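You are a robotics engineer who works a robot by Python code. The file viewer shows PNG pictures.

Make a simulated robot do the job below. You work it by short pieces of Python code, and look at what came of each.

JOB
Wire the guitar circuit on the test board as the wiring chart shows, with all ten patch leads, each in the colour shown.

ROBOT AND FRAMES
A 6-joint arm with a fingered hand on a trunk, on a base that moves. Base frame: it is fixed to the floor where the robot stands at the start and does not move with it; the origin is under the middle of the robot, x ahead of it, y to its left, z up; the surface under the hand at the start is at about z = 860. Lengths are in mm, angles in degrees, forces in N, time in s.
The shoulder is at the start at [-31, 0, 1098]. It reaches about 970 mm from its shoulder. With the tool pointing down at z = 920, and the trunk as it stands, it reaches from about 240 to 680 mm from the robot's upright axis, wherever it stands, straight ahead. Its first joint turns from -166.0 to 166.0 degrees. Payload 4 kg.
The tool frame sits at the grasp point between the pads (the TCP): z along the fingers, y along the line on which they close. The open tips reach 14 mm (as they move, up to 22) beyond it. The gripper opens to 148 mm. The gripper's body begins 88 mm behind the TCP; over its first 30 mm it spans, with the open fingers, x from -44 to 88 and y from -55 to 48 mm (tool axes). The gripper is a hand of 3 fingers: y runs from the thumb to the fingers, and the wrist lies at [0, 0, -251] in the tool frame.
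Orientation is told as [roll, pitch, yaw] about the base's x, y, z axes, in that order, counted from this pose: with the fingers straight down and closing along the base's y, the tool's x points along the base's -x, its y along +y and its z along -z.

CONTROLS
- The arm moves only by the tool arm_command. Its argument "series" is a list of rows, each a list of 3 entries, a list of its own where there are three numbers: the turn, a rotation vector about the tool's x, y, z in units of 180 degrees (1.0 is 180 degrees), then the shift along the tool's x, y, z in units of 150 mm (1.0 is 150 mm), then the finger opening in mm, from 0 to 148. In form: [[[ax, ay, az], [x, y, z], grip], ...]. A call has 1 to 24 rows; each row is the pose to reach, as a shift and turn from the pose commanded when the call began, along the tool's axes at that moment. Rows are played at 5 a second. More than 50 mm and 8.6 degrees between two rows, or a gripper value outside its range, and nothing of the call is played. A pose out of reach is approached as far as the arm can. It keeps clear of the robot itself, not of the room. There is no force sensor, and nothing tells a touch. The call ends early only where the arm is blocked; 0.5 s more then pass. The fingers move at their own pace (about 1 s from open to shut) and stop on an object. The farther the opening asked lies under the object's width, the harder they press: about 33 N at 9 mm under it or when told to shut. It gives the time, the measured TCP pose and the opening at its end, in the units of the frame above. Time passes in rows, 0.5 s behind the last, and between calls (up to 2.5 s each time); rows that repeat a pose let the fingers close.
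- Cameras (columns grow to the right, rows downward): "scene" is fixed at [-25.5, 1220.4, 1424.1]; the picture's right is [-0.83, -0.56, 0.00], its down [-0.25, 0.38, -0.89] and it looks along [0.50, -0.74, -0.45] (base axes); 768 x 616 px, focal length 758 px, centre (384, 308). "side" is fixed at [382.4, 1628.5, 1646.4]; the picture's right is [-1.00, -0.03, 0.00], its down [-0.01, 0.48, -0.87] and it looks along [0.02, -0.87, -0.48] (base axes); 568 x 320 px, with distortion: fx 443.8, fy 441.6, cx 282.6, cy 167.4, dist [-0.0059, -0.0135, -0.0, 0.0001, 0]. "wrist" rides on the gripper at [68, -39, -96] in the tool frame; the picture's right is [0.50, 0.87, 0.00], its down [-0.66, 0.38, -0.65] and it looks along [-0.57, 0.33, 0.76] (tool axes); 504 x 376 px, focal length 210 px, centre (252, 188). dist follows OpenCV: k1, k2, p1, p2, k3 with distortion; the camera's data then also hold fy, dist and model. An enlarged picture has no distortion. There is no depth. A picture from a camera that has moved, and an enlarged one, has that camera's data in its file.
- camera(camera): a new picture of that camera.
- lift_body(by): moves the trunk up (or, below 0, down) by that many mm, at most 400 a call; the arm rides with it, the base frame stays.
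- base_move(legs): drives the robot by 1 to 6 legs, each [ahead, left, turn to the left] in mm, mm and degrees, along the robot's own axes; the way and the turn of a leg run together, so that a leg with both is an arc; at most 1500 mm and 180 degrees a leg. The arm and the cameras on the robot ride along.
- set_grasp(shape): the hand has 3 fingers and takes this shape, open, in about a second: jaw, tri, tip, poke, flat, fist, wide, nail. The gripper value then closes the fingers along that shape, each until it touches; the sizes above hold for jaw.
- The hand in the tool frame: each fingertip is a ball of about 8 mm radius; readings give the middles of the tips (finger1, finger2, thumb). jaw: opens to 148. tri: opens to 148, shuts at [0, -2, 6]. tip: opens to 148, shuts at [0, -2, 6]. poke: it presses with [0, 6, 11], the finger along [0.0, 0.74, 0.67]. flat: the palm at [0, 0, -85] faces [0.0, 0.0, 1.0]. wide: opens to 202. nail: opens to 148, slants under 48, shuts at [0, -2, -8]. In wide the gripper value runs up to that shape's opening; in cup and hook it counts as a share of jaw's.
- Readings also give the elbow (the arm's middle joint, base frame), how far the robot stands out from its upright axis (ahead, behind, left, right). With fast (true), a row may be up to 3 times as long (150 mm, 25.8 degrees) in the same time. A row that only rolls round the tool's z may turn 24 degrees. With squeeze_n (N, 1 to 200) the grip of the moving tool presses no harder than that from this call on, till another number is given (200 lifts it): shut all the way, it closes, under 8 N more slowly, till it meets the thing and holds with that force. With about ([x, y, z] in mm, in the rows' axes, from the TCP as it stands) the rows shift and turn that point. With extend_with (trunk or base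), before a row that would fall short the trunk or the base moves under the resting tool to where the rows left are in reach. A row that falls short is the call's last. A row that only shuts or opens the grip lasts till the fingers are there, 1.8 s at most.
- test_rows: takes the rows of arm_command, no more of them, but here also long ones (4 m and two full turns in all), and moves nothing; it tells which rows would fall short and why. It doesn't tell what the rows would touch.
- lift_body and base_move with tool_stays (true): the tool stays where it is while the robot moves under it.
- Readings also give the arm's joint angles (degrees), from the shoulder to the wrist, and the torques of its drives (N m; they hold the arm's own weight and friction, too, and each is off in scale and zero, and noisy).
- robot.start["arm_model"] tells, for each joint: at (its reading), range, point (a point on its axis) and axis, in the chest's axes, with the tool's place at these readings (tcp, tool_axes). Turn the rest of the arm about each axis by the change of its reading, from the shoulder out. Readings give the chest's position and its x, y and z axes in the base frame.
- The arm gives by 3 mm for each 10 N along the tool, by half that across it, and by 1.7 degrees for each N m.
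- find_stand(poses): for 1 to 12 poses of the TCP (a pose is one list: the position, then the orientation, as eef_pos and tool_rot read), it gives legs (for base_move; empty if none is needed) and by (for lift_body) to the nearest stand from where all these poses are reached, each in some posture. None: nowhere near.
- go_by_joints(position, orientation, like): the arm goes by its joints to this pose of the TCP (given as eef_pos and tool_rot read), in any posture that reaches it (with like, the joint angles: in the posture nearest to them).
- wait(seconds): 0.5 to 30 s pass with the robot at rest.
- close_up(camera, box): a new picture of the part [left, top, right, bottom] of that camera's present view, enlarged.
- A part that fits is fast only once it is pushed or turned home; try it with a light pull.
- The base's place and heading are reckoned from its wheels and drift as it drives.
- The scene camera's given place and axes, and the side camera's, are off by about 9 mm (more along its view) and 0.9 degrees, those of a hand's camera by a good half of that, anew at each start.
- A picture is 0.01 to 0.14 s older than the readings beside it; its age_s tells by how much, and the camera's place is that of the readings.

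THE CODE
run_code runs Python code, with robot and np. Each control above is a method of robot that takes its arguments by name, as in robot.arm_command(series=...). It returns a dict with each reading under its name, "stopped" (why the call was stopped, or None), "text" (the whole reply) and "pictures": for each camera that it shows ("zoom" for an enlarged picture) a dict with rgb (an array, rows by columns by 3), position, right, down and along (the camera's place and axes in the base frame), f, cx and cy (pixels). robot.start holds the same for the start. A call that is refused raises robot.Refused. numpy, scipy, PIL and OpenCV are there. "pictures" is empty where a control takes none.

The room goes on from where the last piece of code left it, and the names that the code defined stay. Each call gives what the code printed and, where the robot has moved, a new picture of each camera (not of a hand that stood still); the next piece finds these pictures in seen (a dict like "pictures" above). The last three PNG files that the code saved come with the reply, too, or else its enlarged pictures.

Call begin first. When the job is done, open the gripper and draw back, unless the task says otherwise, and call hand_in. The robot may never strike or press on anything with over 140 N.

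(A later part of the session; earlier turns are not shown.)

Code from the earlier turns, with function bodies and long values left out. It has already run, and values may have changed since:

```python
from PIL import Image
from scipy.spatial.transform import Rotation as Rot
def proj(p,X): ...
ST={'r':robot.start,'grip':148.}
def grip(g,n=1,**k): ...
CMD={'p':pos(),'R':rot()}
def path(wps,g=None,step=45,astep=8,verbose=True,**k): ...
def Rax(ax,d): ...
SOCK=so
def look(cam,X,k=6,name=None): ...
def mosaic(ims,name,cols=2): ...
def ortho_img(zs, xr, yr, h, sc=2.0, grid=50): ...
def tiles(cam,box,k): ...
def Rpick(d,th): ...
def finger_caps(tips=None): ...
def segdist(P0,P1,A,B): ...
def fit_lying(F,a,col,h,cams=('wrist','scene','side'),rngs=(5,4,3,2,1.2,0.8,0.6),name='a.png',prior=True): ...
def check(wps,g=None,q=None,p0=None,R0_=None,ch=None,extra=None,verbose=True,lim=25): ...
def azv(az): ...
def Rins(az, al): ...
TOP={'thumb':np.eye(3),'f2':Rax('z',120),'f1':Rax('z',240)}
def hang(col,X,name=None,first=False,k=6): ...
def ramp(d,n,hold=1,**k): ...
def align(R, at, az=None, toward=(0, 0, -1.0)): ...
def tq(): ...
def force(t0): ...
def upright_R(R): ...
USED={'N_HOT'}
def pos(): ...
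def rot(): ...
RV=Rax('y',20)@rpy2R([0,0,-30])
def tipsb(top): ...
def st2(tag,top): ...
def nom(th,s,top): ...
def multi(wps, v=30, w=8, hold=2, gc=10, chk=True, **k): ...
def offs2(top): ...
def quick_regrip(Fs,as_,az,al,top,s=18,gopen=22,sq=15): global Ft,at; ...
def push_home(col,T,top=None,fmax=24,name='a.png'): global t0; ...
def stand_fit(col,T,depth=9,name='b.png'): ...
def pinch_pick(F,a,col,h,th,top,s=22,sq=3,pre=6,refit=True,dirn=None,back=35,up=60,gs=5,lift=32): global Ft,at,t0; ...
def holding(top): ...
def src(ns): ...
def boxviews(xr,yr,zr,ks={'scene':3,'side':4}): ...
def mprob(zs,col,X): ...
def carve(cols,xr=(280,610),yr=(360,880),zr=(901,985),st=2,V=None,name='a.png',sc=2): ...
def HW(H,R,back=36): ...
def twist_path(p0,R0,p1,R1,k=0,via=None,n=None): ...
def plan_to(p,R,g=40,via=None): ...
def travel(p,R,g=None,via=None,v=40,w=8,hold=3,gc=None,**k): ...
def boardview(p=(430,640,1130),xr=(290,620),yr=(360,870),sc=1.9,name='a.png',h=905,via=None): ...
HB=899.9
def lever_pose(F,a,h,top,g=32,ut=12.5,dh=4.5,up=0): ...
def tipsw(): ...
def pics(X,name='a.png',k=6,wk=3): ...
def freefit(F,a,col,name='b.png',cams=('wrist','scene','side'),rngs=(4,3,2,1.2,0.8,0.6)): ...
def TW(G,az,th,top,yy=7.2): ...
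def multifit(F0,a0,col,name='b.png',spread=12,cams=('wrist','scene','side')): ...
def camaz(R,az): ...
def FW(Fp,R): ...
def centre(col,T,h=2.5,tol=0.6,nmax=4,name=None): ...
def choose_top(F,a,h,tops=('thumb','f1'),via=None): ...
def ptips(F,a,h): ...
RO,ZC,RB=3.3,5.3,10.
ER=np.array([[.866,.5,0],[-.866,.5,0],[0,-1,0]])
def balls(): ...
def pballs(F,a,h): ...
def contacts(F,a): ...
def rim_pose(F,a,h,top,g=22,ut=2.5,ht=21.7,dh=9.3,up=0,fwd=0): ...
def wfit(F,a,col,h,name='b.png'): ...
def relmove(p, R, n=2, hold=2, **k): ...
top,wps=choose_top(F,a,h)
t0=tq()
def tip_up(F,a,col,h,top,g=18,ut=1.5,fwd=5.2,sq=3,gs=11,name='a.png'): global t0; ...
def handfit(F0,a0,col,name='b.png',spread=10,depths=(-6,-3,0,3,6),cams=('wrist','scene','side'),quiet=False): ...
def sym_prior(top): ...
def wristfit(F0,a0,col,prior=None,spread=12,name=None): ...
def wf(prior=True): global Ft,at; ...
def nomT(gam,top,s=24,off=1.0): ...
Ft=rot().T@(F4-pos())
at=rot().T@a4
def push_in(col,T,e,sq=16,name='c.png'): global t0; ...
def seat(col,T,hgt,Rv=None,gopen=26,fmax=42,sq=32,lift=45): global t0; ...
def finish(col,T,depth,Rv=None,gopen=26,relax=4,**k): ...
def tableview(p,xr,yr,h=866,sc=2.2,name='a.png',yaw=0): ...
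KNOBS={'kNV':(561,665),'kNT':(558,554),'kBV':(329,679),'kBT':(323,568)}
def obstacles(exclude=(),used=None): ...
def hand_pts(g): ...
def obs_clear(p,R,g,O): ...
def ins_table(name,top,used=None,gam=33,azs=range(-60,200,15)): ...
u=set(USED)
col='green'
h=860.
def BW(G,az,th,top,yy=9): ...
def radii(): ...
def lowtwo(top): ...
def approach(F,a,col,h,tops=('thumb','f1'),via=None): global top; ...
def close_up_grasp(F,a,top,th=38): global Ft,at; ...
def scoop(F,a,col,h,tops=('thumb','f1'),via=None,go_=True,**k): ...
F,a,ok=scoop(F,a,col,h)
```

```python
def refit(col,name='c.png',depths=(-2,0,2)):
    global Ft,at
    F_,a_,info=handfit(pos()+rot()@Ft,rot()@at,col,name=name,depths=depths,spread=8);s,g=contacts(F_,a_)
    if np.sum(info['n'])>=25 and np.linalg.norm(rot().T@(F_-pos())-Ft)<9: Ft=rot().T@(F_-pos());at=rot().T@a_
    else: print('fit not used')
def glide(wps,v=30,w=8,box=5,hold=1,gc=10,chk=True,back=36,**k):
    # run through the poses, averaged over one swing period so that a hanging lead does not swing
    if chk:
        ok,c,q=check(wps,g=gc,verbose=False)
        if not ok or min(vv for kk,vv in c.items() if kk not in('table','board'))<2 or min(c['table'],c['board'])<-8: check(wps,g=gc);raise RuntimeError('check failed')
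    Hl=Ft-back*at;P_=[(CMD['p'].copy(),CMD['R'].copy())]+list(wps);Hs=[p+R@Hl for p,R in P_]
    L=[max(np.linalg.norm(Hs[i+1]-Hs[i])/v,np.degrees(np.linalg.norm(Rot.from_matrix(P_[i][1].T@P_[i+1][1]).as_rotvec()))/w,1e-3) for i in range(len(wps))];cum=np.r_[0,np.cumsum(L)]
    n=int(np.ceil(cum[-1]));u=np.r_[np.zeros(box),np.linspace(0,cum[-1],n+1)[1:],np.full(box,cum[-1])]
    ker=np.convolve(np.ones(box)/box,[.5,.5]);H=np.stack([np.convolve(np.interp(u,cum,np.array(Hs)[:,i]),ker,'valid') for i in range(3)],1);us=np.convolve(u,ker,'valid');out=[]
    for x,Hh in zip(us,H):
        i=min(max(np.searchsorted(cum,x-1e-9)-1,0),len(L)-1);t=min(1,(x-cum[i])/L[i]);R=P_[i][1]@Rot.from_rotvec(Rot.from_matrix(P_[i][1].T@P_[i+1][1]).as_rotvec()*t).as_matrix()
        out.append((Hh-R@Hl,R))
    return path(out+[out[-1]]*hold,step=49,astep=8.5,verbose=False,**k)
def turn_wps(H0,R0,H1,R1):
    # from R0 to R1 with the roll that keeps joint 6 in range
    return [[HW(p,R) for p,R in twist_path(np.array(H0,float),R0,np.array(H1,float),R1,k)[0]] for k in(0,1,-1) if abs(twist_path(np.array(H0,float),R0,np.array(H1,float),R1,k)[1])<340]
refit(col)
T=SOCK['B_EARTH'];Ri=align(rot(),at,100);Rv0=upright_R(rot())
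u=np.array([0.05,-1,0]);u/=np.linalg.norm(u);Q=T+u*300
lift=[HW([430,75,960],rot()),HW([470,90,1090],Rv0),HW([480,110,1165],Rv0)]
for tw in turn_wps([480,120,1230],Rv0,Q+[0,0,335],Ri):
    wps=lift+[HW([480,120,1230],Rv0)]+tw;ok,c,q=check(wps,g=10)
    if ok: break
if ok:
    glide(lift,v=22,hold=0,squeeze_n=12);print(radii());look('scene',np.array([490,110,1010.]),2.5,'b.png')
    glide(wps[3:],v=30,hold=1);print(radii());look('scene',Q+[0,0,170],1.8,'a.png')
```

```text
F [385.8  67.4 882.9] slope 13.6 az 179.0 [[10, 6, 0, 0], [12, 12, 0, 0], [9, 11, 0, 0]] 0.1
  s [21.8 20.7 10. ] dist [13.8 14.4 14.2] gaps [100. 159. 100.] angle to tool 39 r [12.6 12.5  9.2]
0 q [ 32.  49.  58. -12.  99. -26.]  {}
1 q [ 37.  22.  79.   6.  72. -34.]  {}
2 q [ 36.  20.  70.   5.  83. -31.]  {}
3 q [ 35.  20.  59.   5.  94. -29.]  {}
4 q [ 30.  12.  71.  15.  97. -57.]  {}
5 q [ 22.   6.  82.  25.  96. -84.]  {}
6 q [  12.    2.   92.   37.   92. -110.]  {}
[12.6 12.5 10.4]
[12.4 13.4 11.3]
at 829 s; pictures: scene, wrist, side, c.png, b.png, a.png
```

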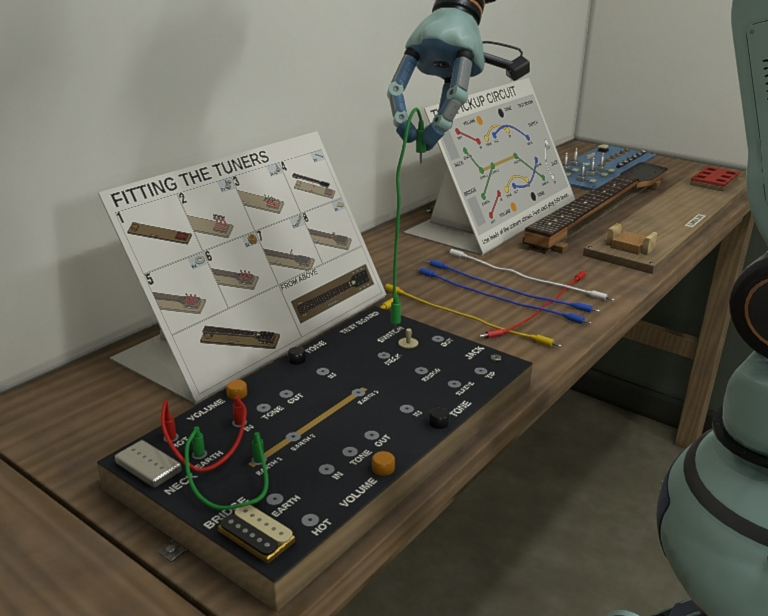

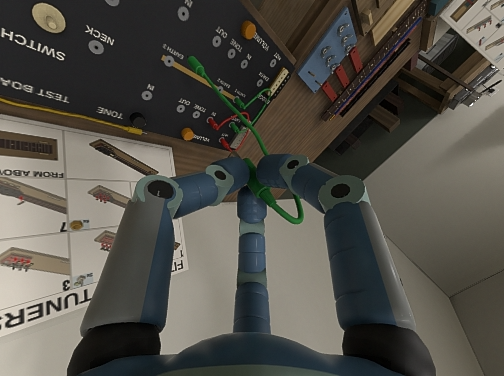

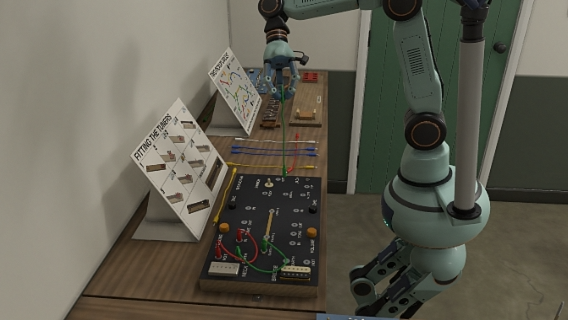

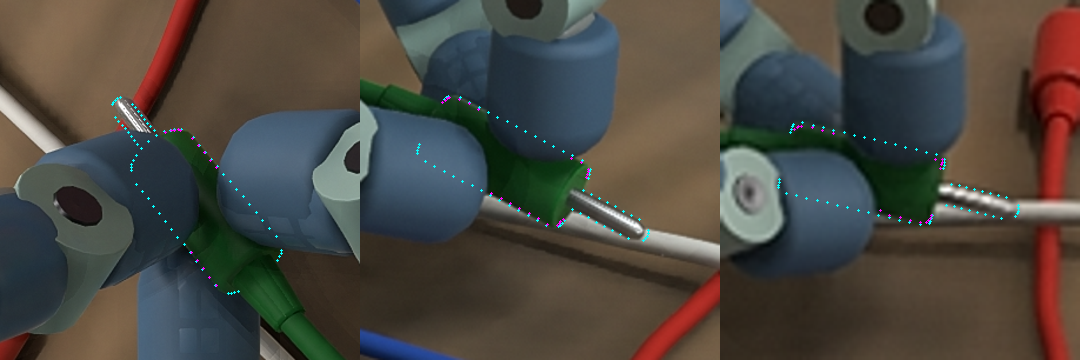

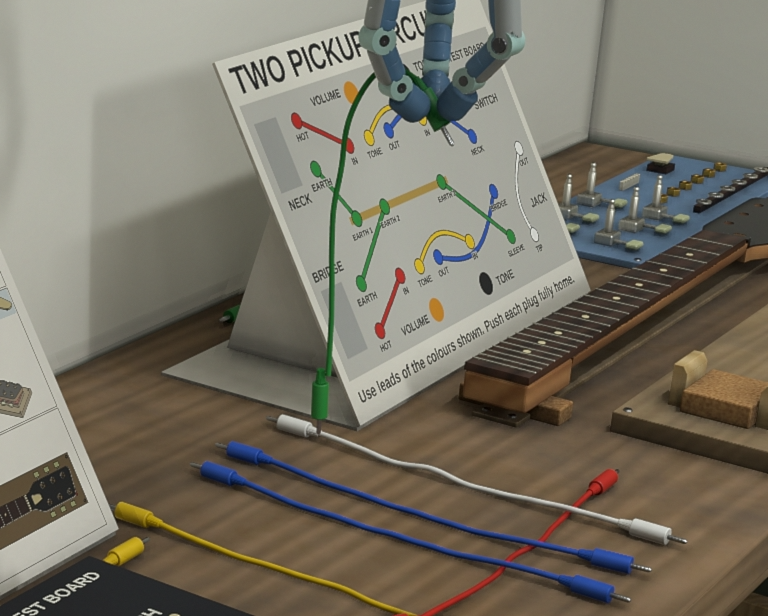

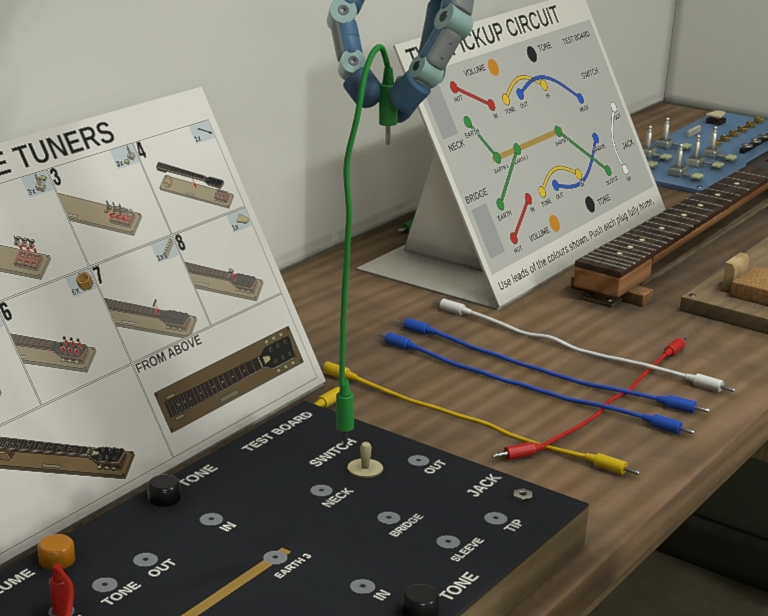

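```python
def Hnow(): return pos()+rot()@(Ft-36*at)
Ri=align(rot(),at,-15)
tw=turn_wps(Hnow(),CMD['R'],[375,490,1205],Ri)[0];glide(tw,v=25,w=7,hold=2)
refit(col)
Fh,ah,info=hang(col,Hnow()+azv(-15)*42+[0,0,-242],name='b.png',first=True,k=4);print(Fh,ah,Fh+13.7*ah-Hnow())
_=look('scene',Hnow()+[0,0,-130],1.8,'a.png')
```

```text
F [ 376.4  488.7 1168. ] slope 84.8 az -34.1 [[12, 5, 0, 0], [10, 7, 0, 0], [8, 13, 0, 0]] 0.16
  s [24.  21.2 10.8] dist [13.9 13.8 16.1] gaps [ 98. 158. 104.] angle to tool 33 r [12.4 12.2 11.3]
[417.81 470.29 966.83] [ 0.01  0.02 -1.  ] [  44.29  -19.92 -250.69]
at 837 s; pictures: scene, wrist, side, c.png, b.png, a.png
```

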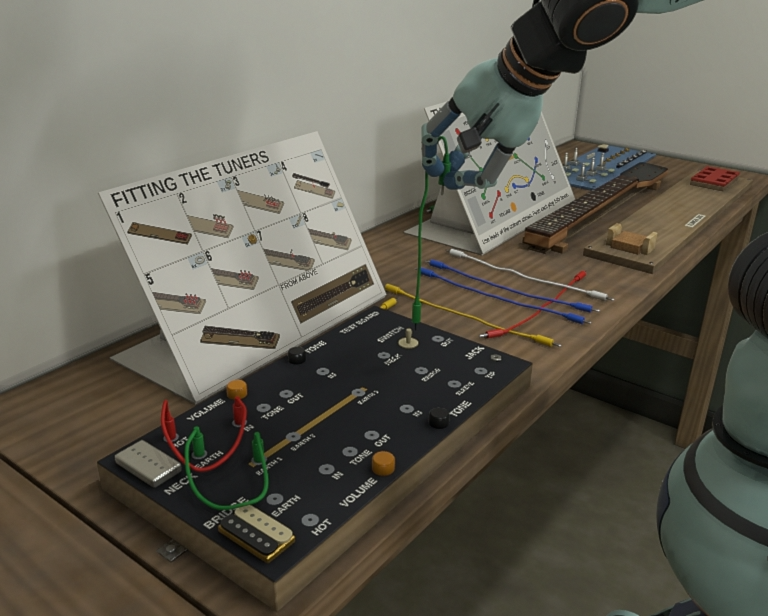

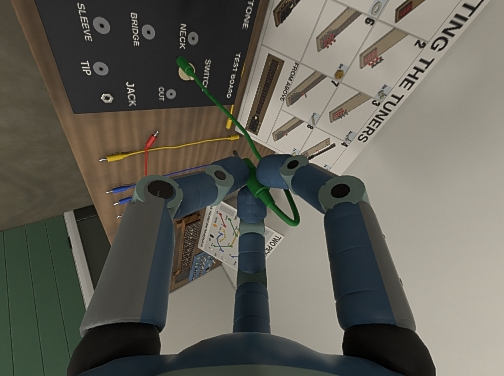

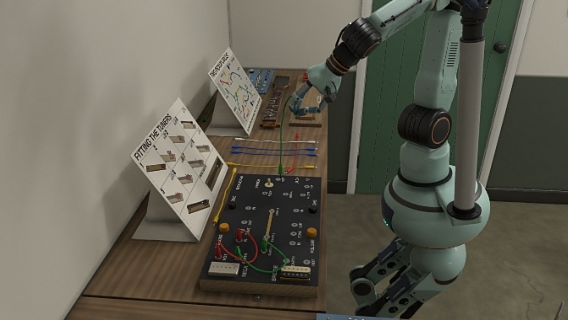

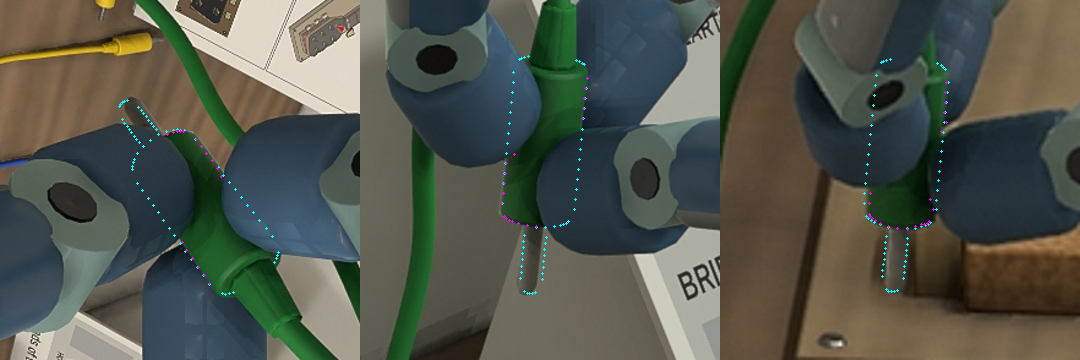

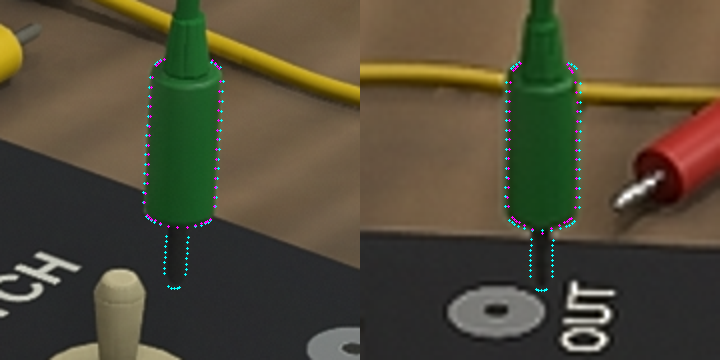

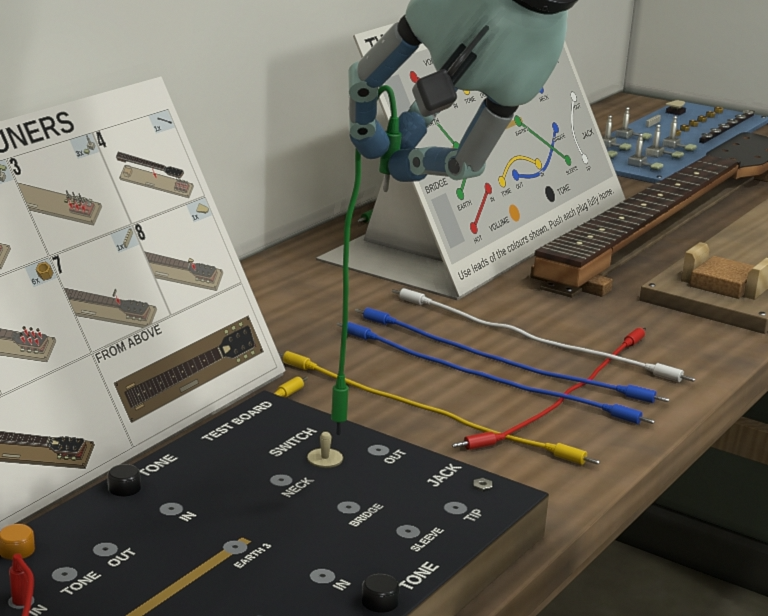

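```python
Ri=align(rot(),at,-15)
wps=[HW([381,530,1165],Ri),HW([381,555,1142],Ri),HW([383,610,1115],Ri),HW([380,700,1050],Ri),HW([372,770,990],Ri),FW(T+[-20,0,32],Ri),FW(T+[0,0,13.7+12],Ri)]
glide(wps,v=25,box=3,hold=2)
F,a,e=centre(col,T,name='b.png');_=contacts(F,a)
z=look('scene',np.array([420,680,930.]),2.6);z2=look('side',np.array([420,690,930.]),4);mosaic([z,z2],'a.png')
```

```text
t 841.1 tip-hole [-0.25 -2.08 11.87] a [ 0.03 -0.03 -1.  ] [[3, 2, 0, 0], [1, 13, 0, 0]] 0.12 sd [0.32 0.67 0.21]
 t 842.0 tip-hole [0.73 6.28 1.14] a [-0.17  0.41 -0.9 ] [[0, 0, 0, 0], [4, 4, 0, 0]] 0.08 sd [0.87 5.   4.01]
 t 842.9 tip-hole [-1.6  16.93 13.58] a [-0.2   0.83 -0.51] [[1, 3, 0, 0], [3, 4, 0, 0]] 0.13 sd [0.59 0.72 1.54]
 t 843.8 tip-hole [-2.4  -3.34  1.5 ] a [ 0.02  0.06 -1.  ] [[5, 2, 0, 0], [4, 12, 0, 0]] 0.15 sd [0.37 0.77 0.27]
 t 844.6 tip-hole [2.5  9.62 3.69] a [-0.04  0.5  -0.86] [[4, 3, 0, 0], [1, 7, 0, 0]] 0.31 sd [0.38 0.85 0.42]
  s [16.5 26.   7.1] dist [20.9  6.2 19.8] gaps [225.  61.  74.] angle to tool 49 r [12.4 12.2 11.3]
at 845 s; pictures: scene, wrist, side, b.png, a.png
```

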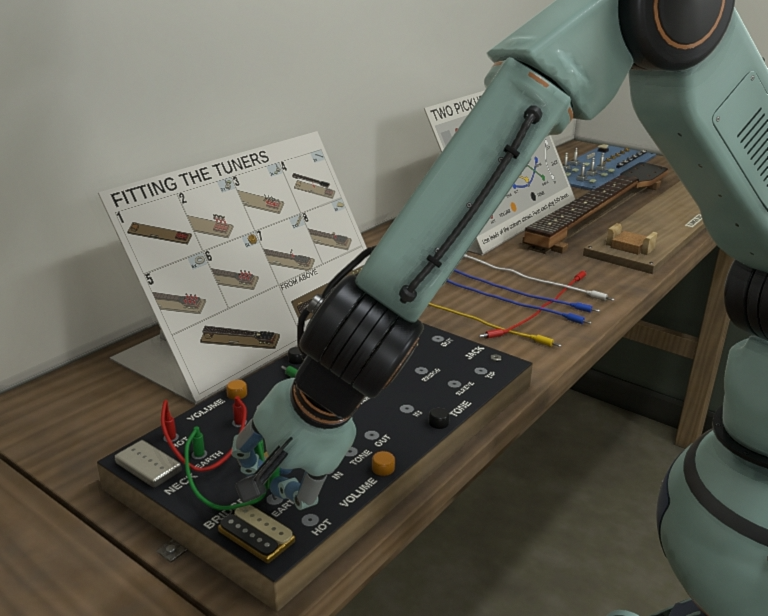

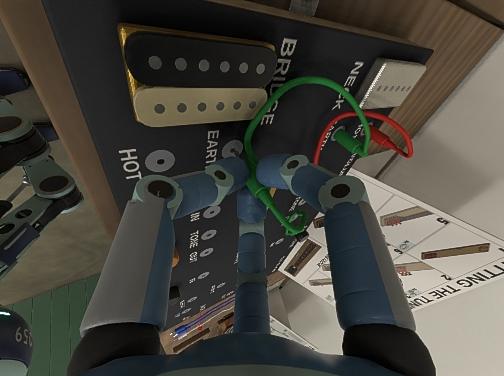

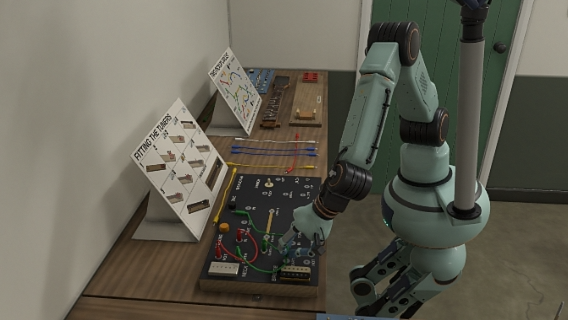

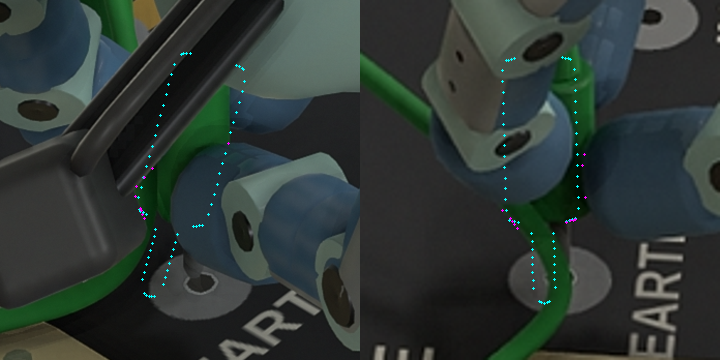

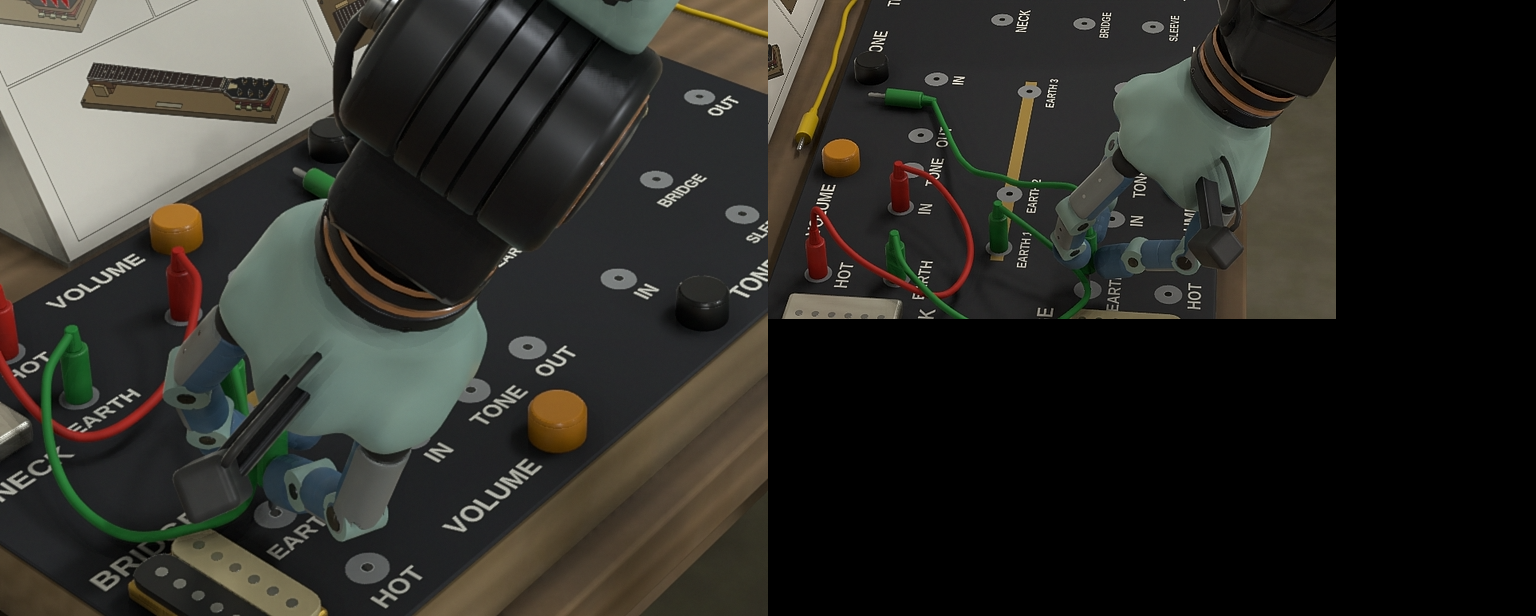

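```python
def mkocc(margin=0.7):
    tp,tR=pos(),rot();caps=[(tp+tR@a,tp+tR@b,r) for a,b,r in finger_caps()]
    caps.append((tp+tR@[0,0,-125],tp+tR@[0,0,-250],48))
    cam=[(tp+tR@[74,-43,-104],tp+tR@[76,-44,-108],19),(tp+tR@[74,-43,-108],tp+tR@[25,-14,-125],8)]
    def occ(z,X):
        v=np.ones(len(X),bool)
        for a,b,r in caps+(cam if z.get('cam')!='wrist' else []): v&=segdist(z['position'],X,a,b)>r+margin
        return v
    return occ
Ft,at=nomT(33,top,22.6,2.6)
print('tip by hand',pos()+rot()@(Ft+13.7*at)-T,rot()@at,force(t0))
zs=[look('wrist',T+[0,0,8],4),look('scene',T+[0,0,12],6),look('side',T+[0,0,12],6)]
ims=[]
for z in zs:
    c=proj(z,T+[0,0,8]);r=int(22*z['f']/((T-z['position'])@z['along']));im=Image.fromarray(z['rgb']).crop((int(c[0]-r),int(c[1]-r),int(c[0]+r),int(c[1]+r))).resize((480,480),Image.BICUBIC)
    im=Image.fromarray((255*(np.array(im)/255.)**0.6).astype(np.uint8));ims.append(im)
mosaic(ims,'a.png',3)
```

```text
tip by hand [2.01 3.71 0.85] [ 0.   0.1 -1. ] [-1.71 -1.21  4.22]
at 845 s; pictures: a.png
```

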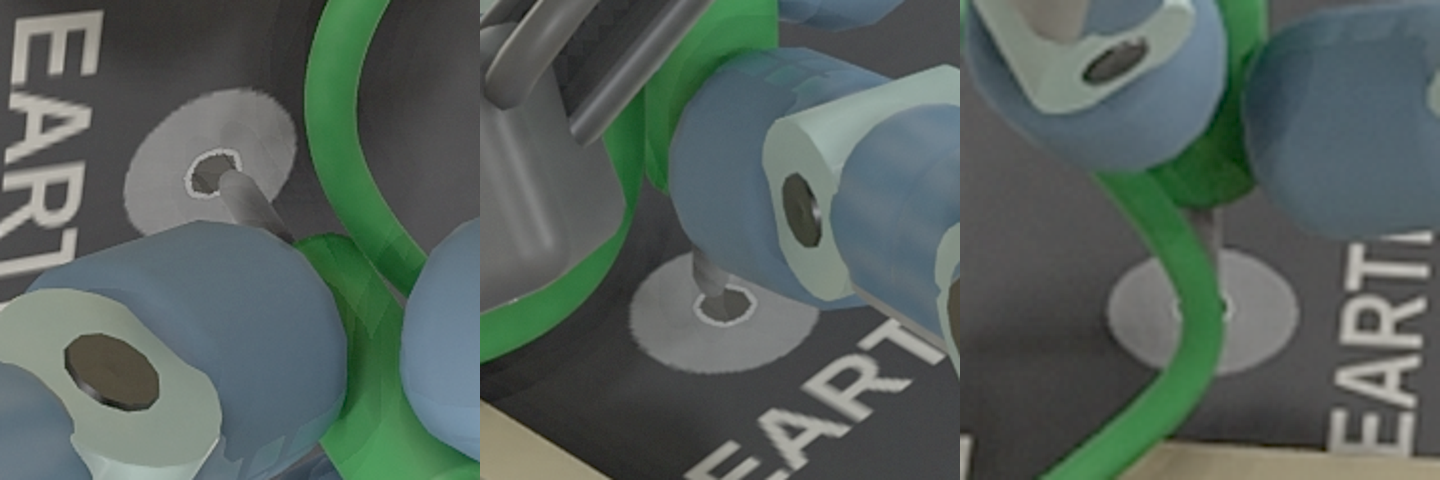

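```python
def tipview(T,name='a.png',half=22):
    global TV
    zs=[look('wrist',T+[0,0,8],4),look('scene',T+[0,0,12],6),look('side',T+[0,0,12],6)];ims=[];TV=[]
    for z in zs:
        c=proj(z,T+[0,0,8]);r=int(half*z['f']/((T-z['position'])@z['along']));b=(int(c[0]-r),int(c[1]-r));im=Image.fromarray(z['rgb']).crop((b[0],b[1],b[0]+2*r,b[1]+2*r)).resize((480,480),Image.BICUBIC)
        ims.append(Image.fromarray((255*(np.array(im)/255.)**0.6).astype(np.uint8)));TV.append((z,np.array(b),480/(2*r)))
    mosaic(ims,name,3)
def tipsolve(T,obs):
    # obs: per view (du,dv) of the pin's ball centre against the hole's centre, None where unseen
    A=[];b=[]
    for (z,b0,k),o in zip(TV,obs):
        J=np.stack([(proj(z,T+e)-proj(z,T))*k for e in np.eye(3)],1)
        for j in range(2):
            if o[j] is not None: A.append(J[j]);b.append(o[j])
    x,res_,_,_=np.linalg.lstsq(np.array(A),np.array(b,float),rcond=None);print('tip-hole',x-[0,0,2],(np.array(A)@x-b).round(1));return x-[0,0,2]
tipview(T,'b.png');e=tipsolve(T,[(21,14),(-12,-28),(1,None)])
at=rot().T@[0,0,-1.];Ft=rot().T@(T+e+[0,0,13.7]-pos())
ramp([-e[0],-e[1],0],1,hold=2);t0=tq();ramp([0,0,-e[2]-3],2,hold=1,squeeze_n=16);print(force(t0));tipview(T)
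```

```text
tip-hole [-0.09  1.48  2.27] [ 0.2  1.2 -0.6  1.1 -0.1]
[-0.39  0.56  2.07]
at 847 s; pictures: scene, wrist, side, b.png, a.png
```

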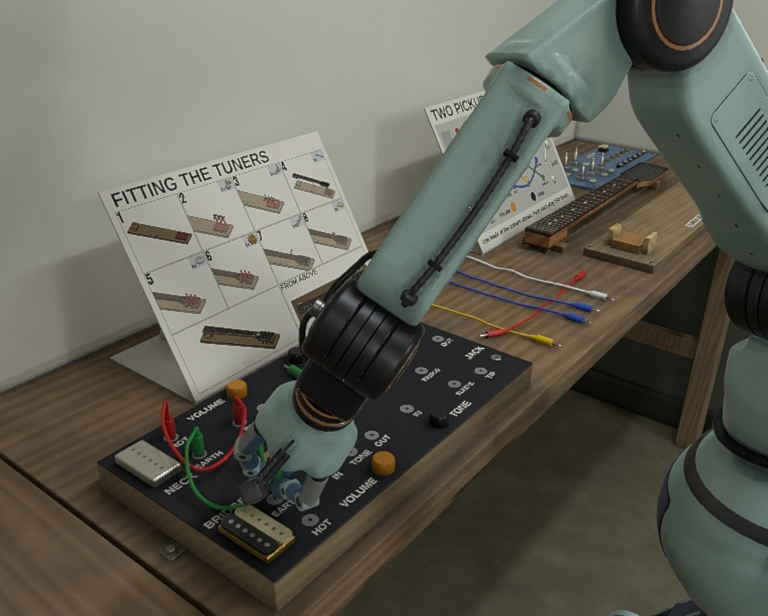

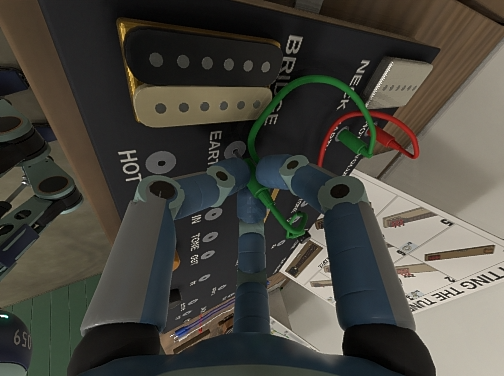

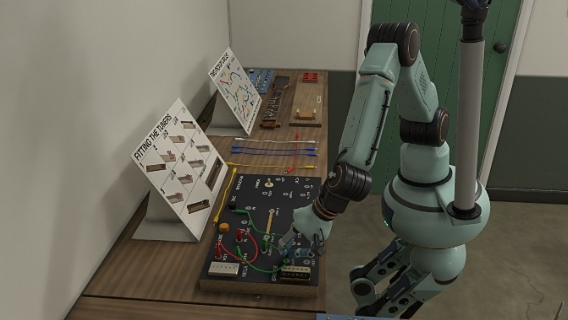

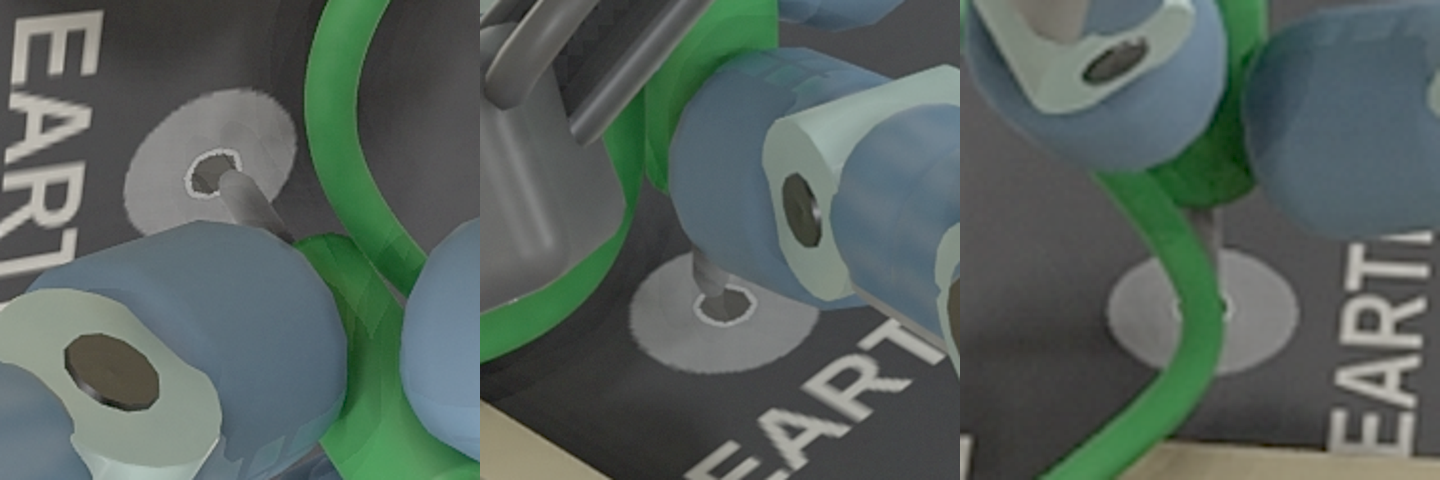

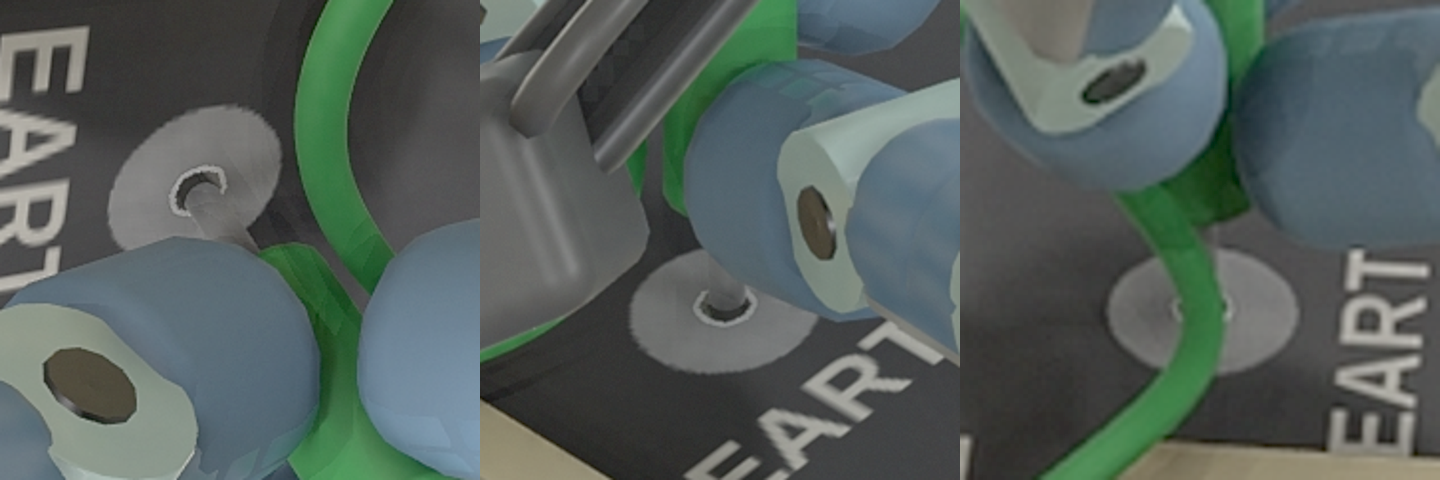

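```python
for i in range(3):
    ramp([0,0,-4.2],2,hold=1);f=force(t0);tipz=(pos()+rot()@(Ft+13.7*at)-T);print(f,tipz)
    if tipz[2]<-8.5 or f[2]>14: break
tipview(T)
```

```text
[-1.01  0.97  8.03] [-2.18 -2.05 -5.73]
[-1.42  2.24 10.59] [-1.01 -0.16 -8.22]
[-3.1   2.74 20.27] [ -1.23   0.08 -11.61]
at 849 s; pictures: scene, wrist, side, a.png
```

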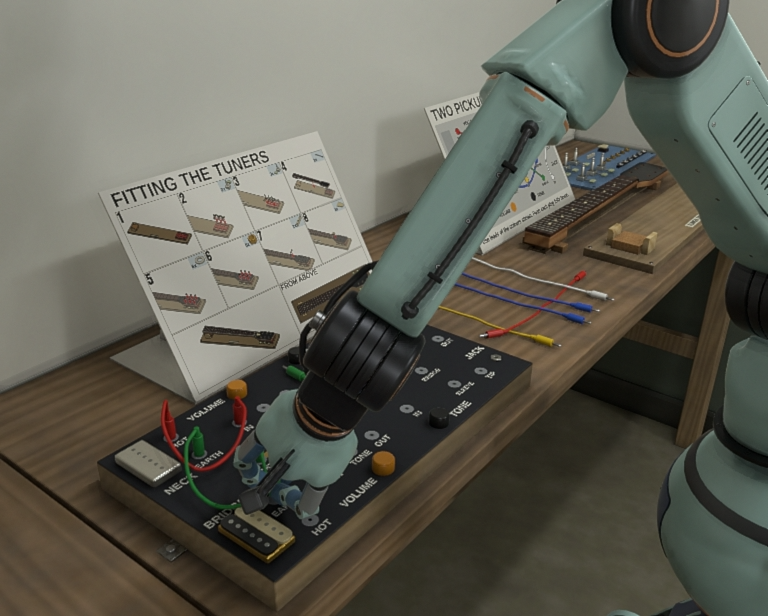

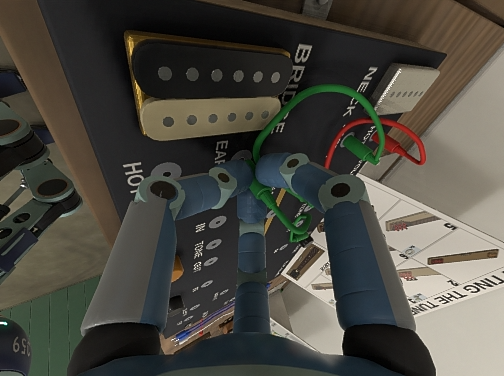

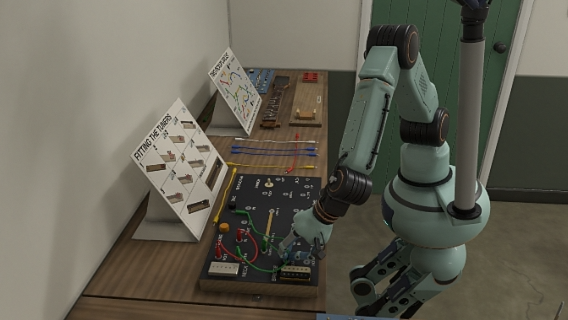

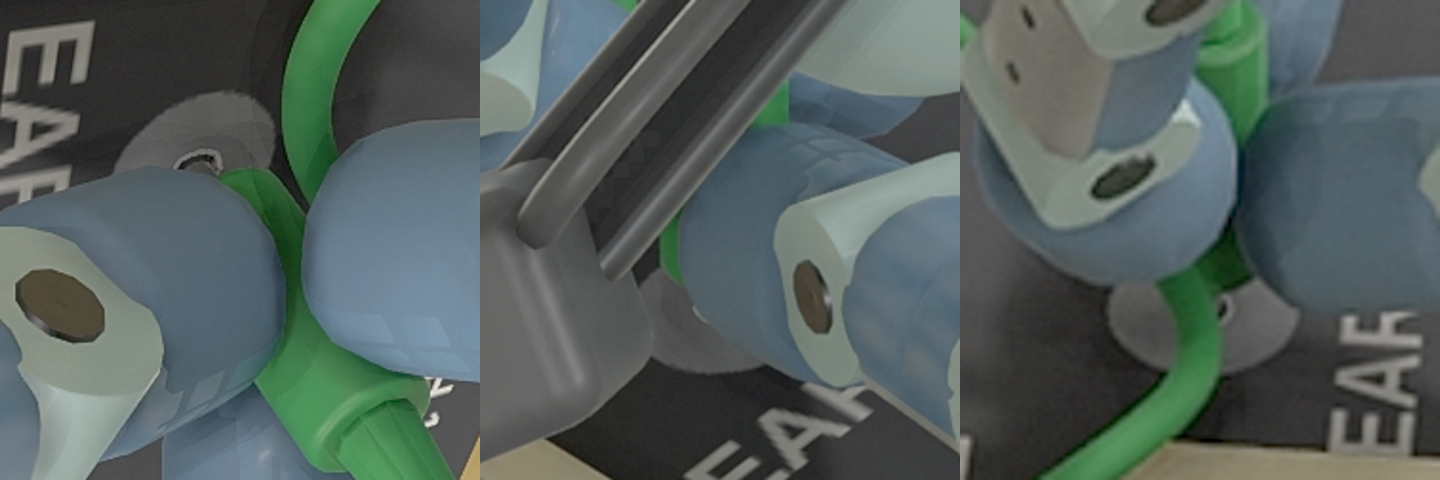

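```python
ramp([0,0,6],1,hold=0);grip(24,2)
Fs,as_,info=seat(col,T,5.0,gopen=24,lift=50)
z=look('scene',np.array([450,690,930.]),2.6,'b.png')
```

```text
standing: front height 4.52 a [-0.02  0.01 -1.  ] [[3, 9, 0, 0], [1, 17, 0, 0]] 0.13
   force [-1.19  0.78 17.77]
  standing: front height 0.99 a [-0.04  0.01 -1.  ] [[3, 9, 0, 0], [2, 18, 0, 0]] 0.15
   force [-2.26  0.82 15.37]
  standing: front height -0.19 a [-0.03  0.05 -1.  ] [[3, 10, 0, 0], [1, 18, 0, 0]] 0.15
   force [-1.32  1.64 19.14]
   pull [-1.61  1.48 -5.04]
  standing: front height 0.13 a [ 0.02  0.02 -1.  ] [[27, 21, 0, 0], [23, 19, 0, 0]] 0.12
at 861 s; pictures: scene, wrist, side, c.png, a.png, b.png
```

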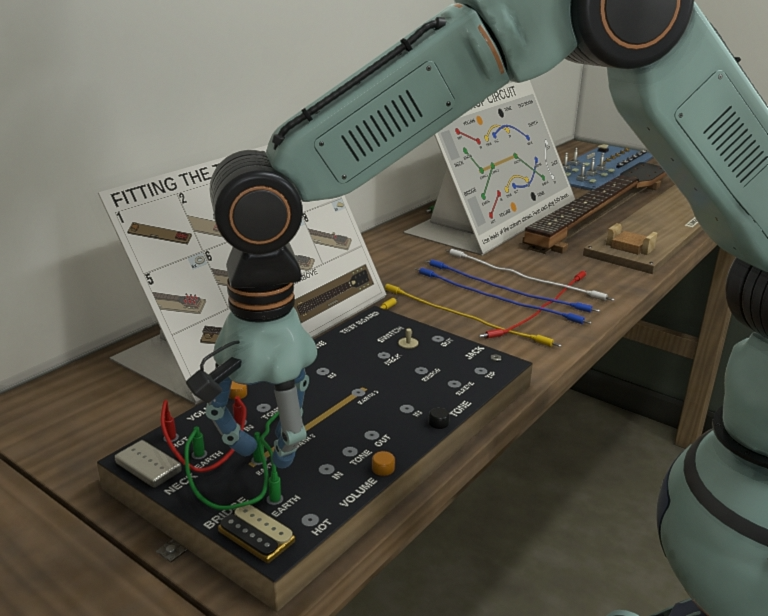

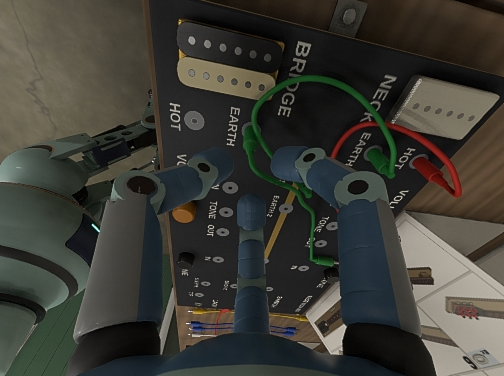

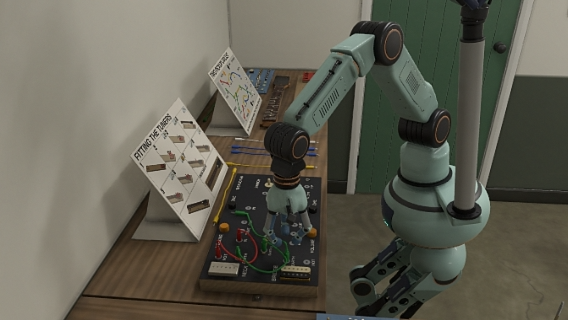

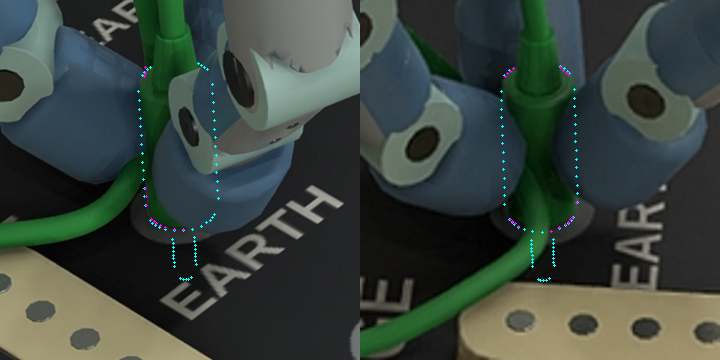

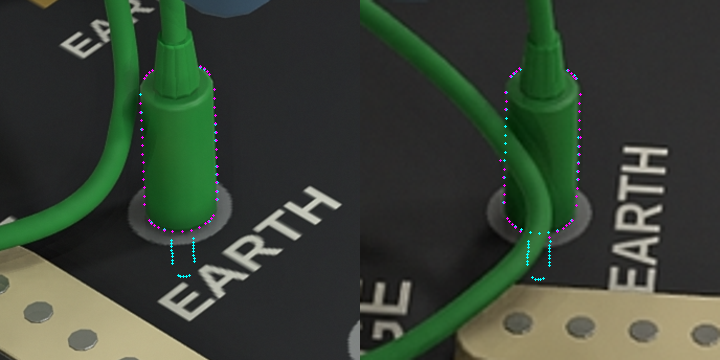

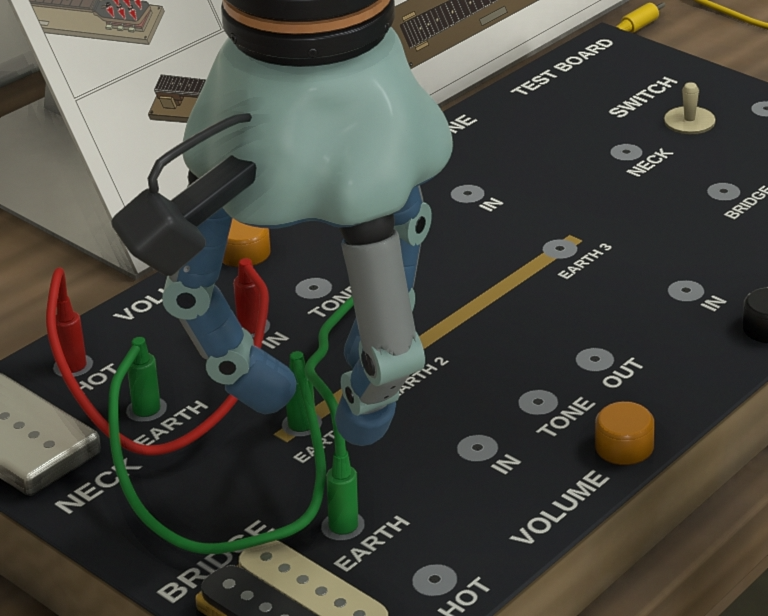

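```python
USED.add('B_EARTH');ramp([0,0,70],2,hold=0,g=40)
im=boardview((470,620,1080),xr=(330,630),yr=(480,800),sc=3,name='a.png')
```

```text
at 865 s; pictures: scene, wrist, side, a.png
```

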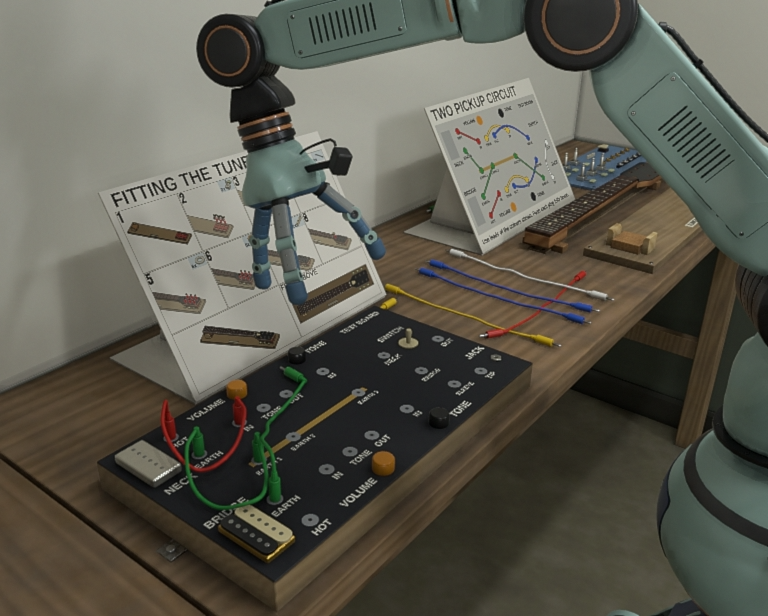

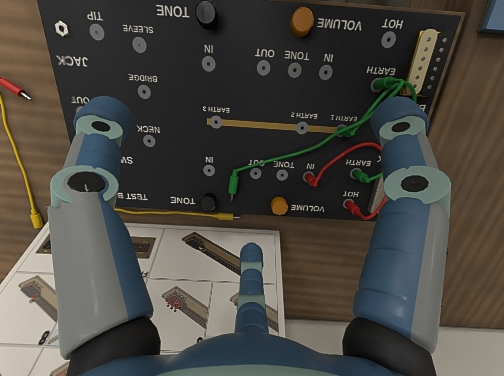

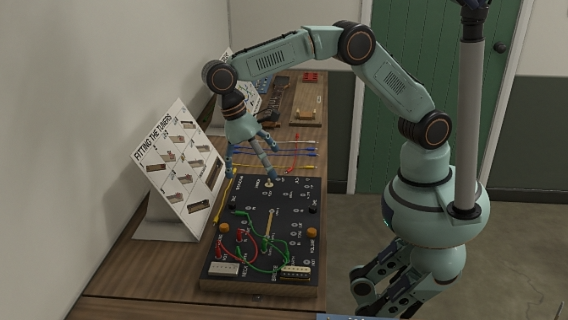

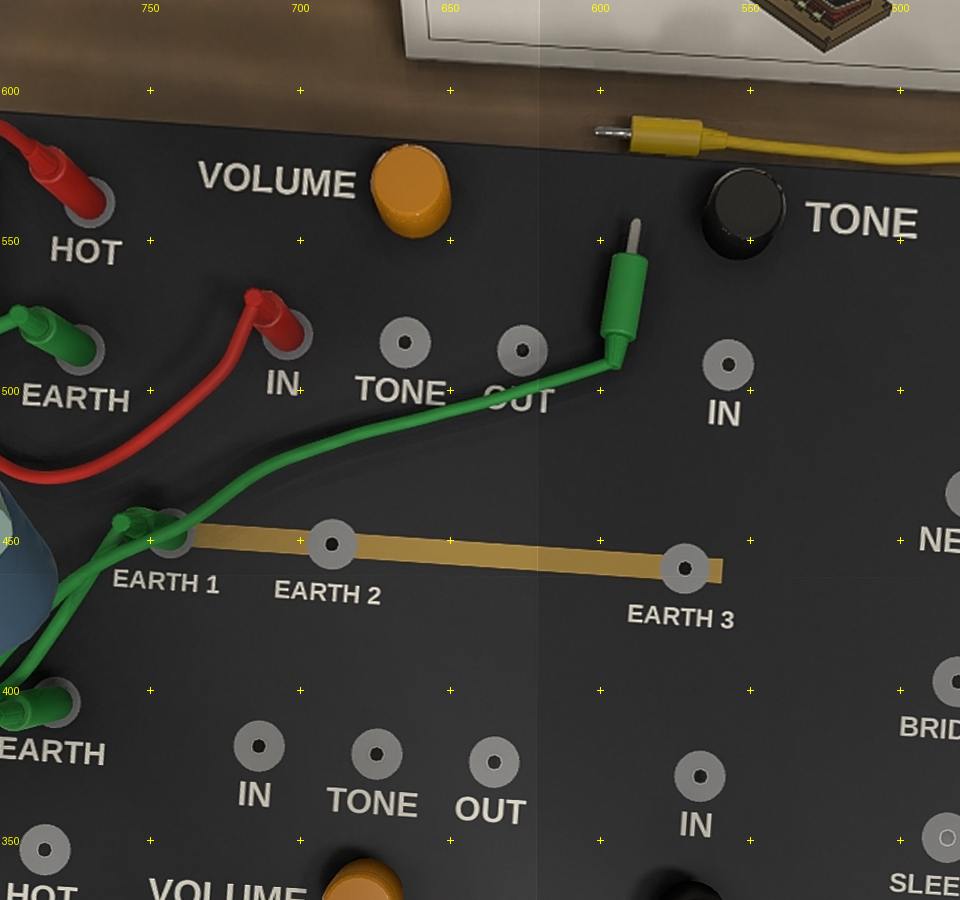

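```python
def scoop_clear(F,a,h,tp,th=38):
    O=obstacles();az=np.degrees(np.arctan2(a[1],a[0]));G=F-a*22;G[2]=h+12
    c1=obs_clear(*rim_pose(F,a,h,tp,g=18,ut=4,ht=18.5,dh=7.8),20,O);c2=obs_clear(*BW(G,az,th,tp),12,O);c={k:round(min(c1[k],c2[k])) for k in c1}
    print('clear',{k:v for k,v in c.items() if v<15});return min(c.values())
h=HB;F,a,info=fit_lying([545,589,h+6],azv(-6),col,h+6,name=None)
if scoop_clear(F,a,h,'thumb')>4:
    F,a,ok=scoop(F,a,col,h)
    if ok: refit(col)
```

```text
fit F [542.46 590.39 907.04] a [ 0.99 -0.16  0.  ] [[28, 19, 0, 0], [28, 9, 0, 0], [28, 14, 0, 0]] 0.3
clear {'kNT': 14}
top f1 [-24.  26. 102. -24.  32. 113.]
fit F [543.46 590.13 905.91] a [ 0.99 -0.16 -0.  ] [[28, 16, 0, 0]] 0.11
fit F [542.4 588.8 905.9] a [ 0.99 -0.16 -0.  ] [[18, 4, 0, 0]] 0.05
[-0.47 -1.16 20.17] [[2.6, -1.4, 21.8], [-26.7, -17.1, 13.4], [-26.5, 16.8, 12.7]]
[-0.62 -1.2  11.46] [[7.1, -0.2, 18.3], [-22.4, -16.2, 11.1], [-22.2, 17.7, 10.3]]
F [544.6 589.9 906.5] slope 18.0 az -9.5 [[20, 9, 0, 0], [5, 1, 0, 0], [10, 6, 0, 0]] 0.29
  s [-1.2 24.5 24.3] dist [12.8 18.  16.7] gaps [111.  93. 156.] angle to tool 57 r [16.8 16.1 16.9]
[ 0.68 -1.16 11.24] [[6.4, -2.1, 19.3], [-19.6, -15.4, 11.4], [-19.3, 15.5, 12.0]]
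F [542.8 588.6 905.1] slope 12.7 az -10.9 [[13, 5, 0, 0], [7, 8, 0, 0], [6, 8, 0, 0]] 0.29
  s [-2.8 20.4 21.2] dist [15.1 15.9 15.1] gaps [ 88.  77. 195.] angle to tool 62 r [14.8 14.3 14.5]
tilted [ 8.9 10.  11.2] [-2.33  1.59  3.93]
g7 [ 8.4  8.6 10.6]
lifted [10.3 11.2 11.8]
g4 [6.7 6.2 7.3]
F [548.9 590.9 921.7] slope 19.6 az -9.3 [[0, 0, 0, 0], [0, 0, 0, 0], [0, 0, 0, 0]] 9
  s [14.  23.2 22.8] dist [13.3  8.9  8.1] gaps [ 85.  85. 190.] angle to tool 35 r [6.7 6.2 7.3]
fit not used
at 878 s; pictures: scene, wrist, side, a.png, b.png, c.png
```

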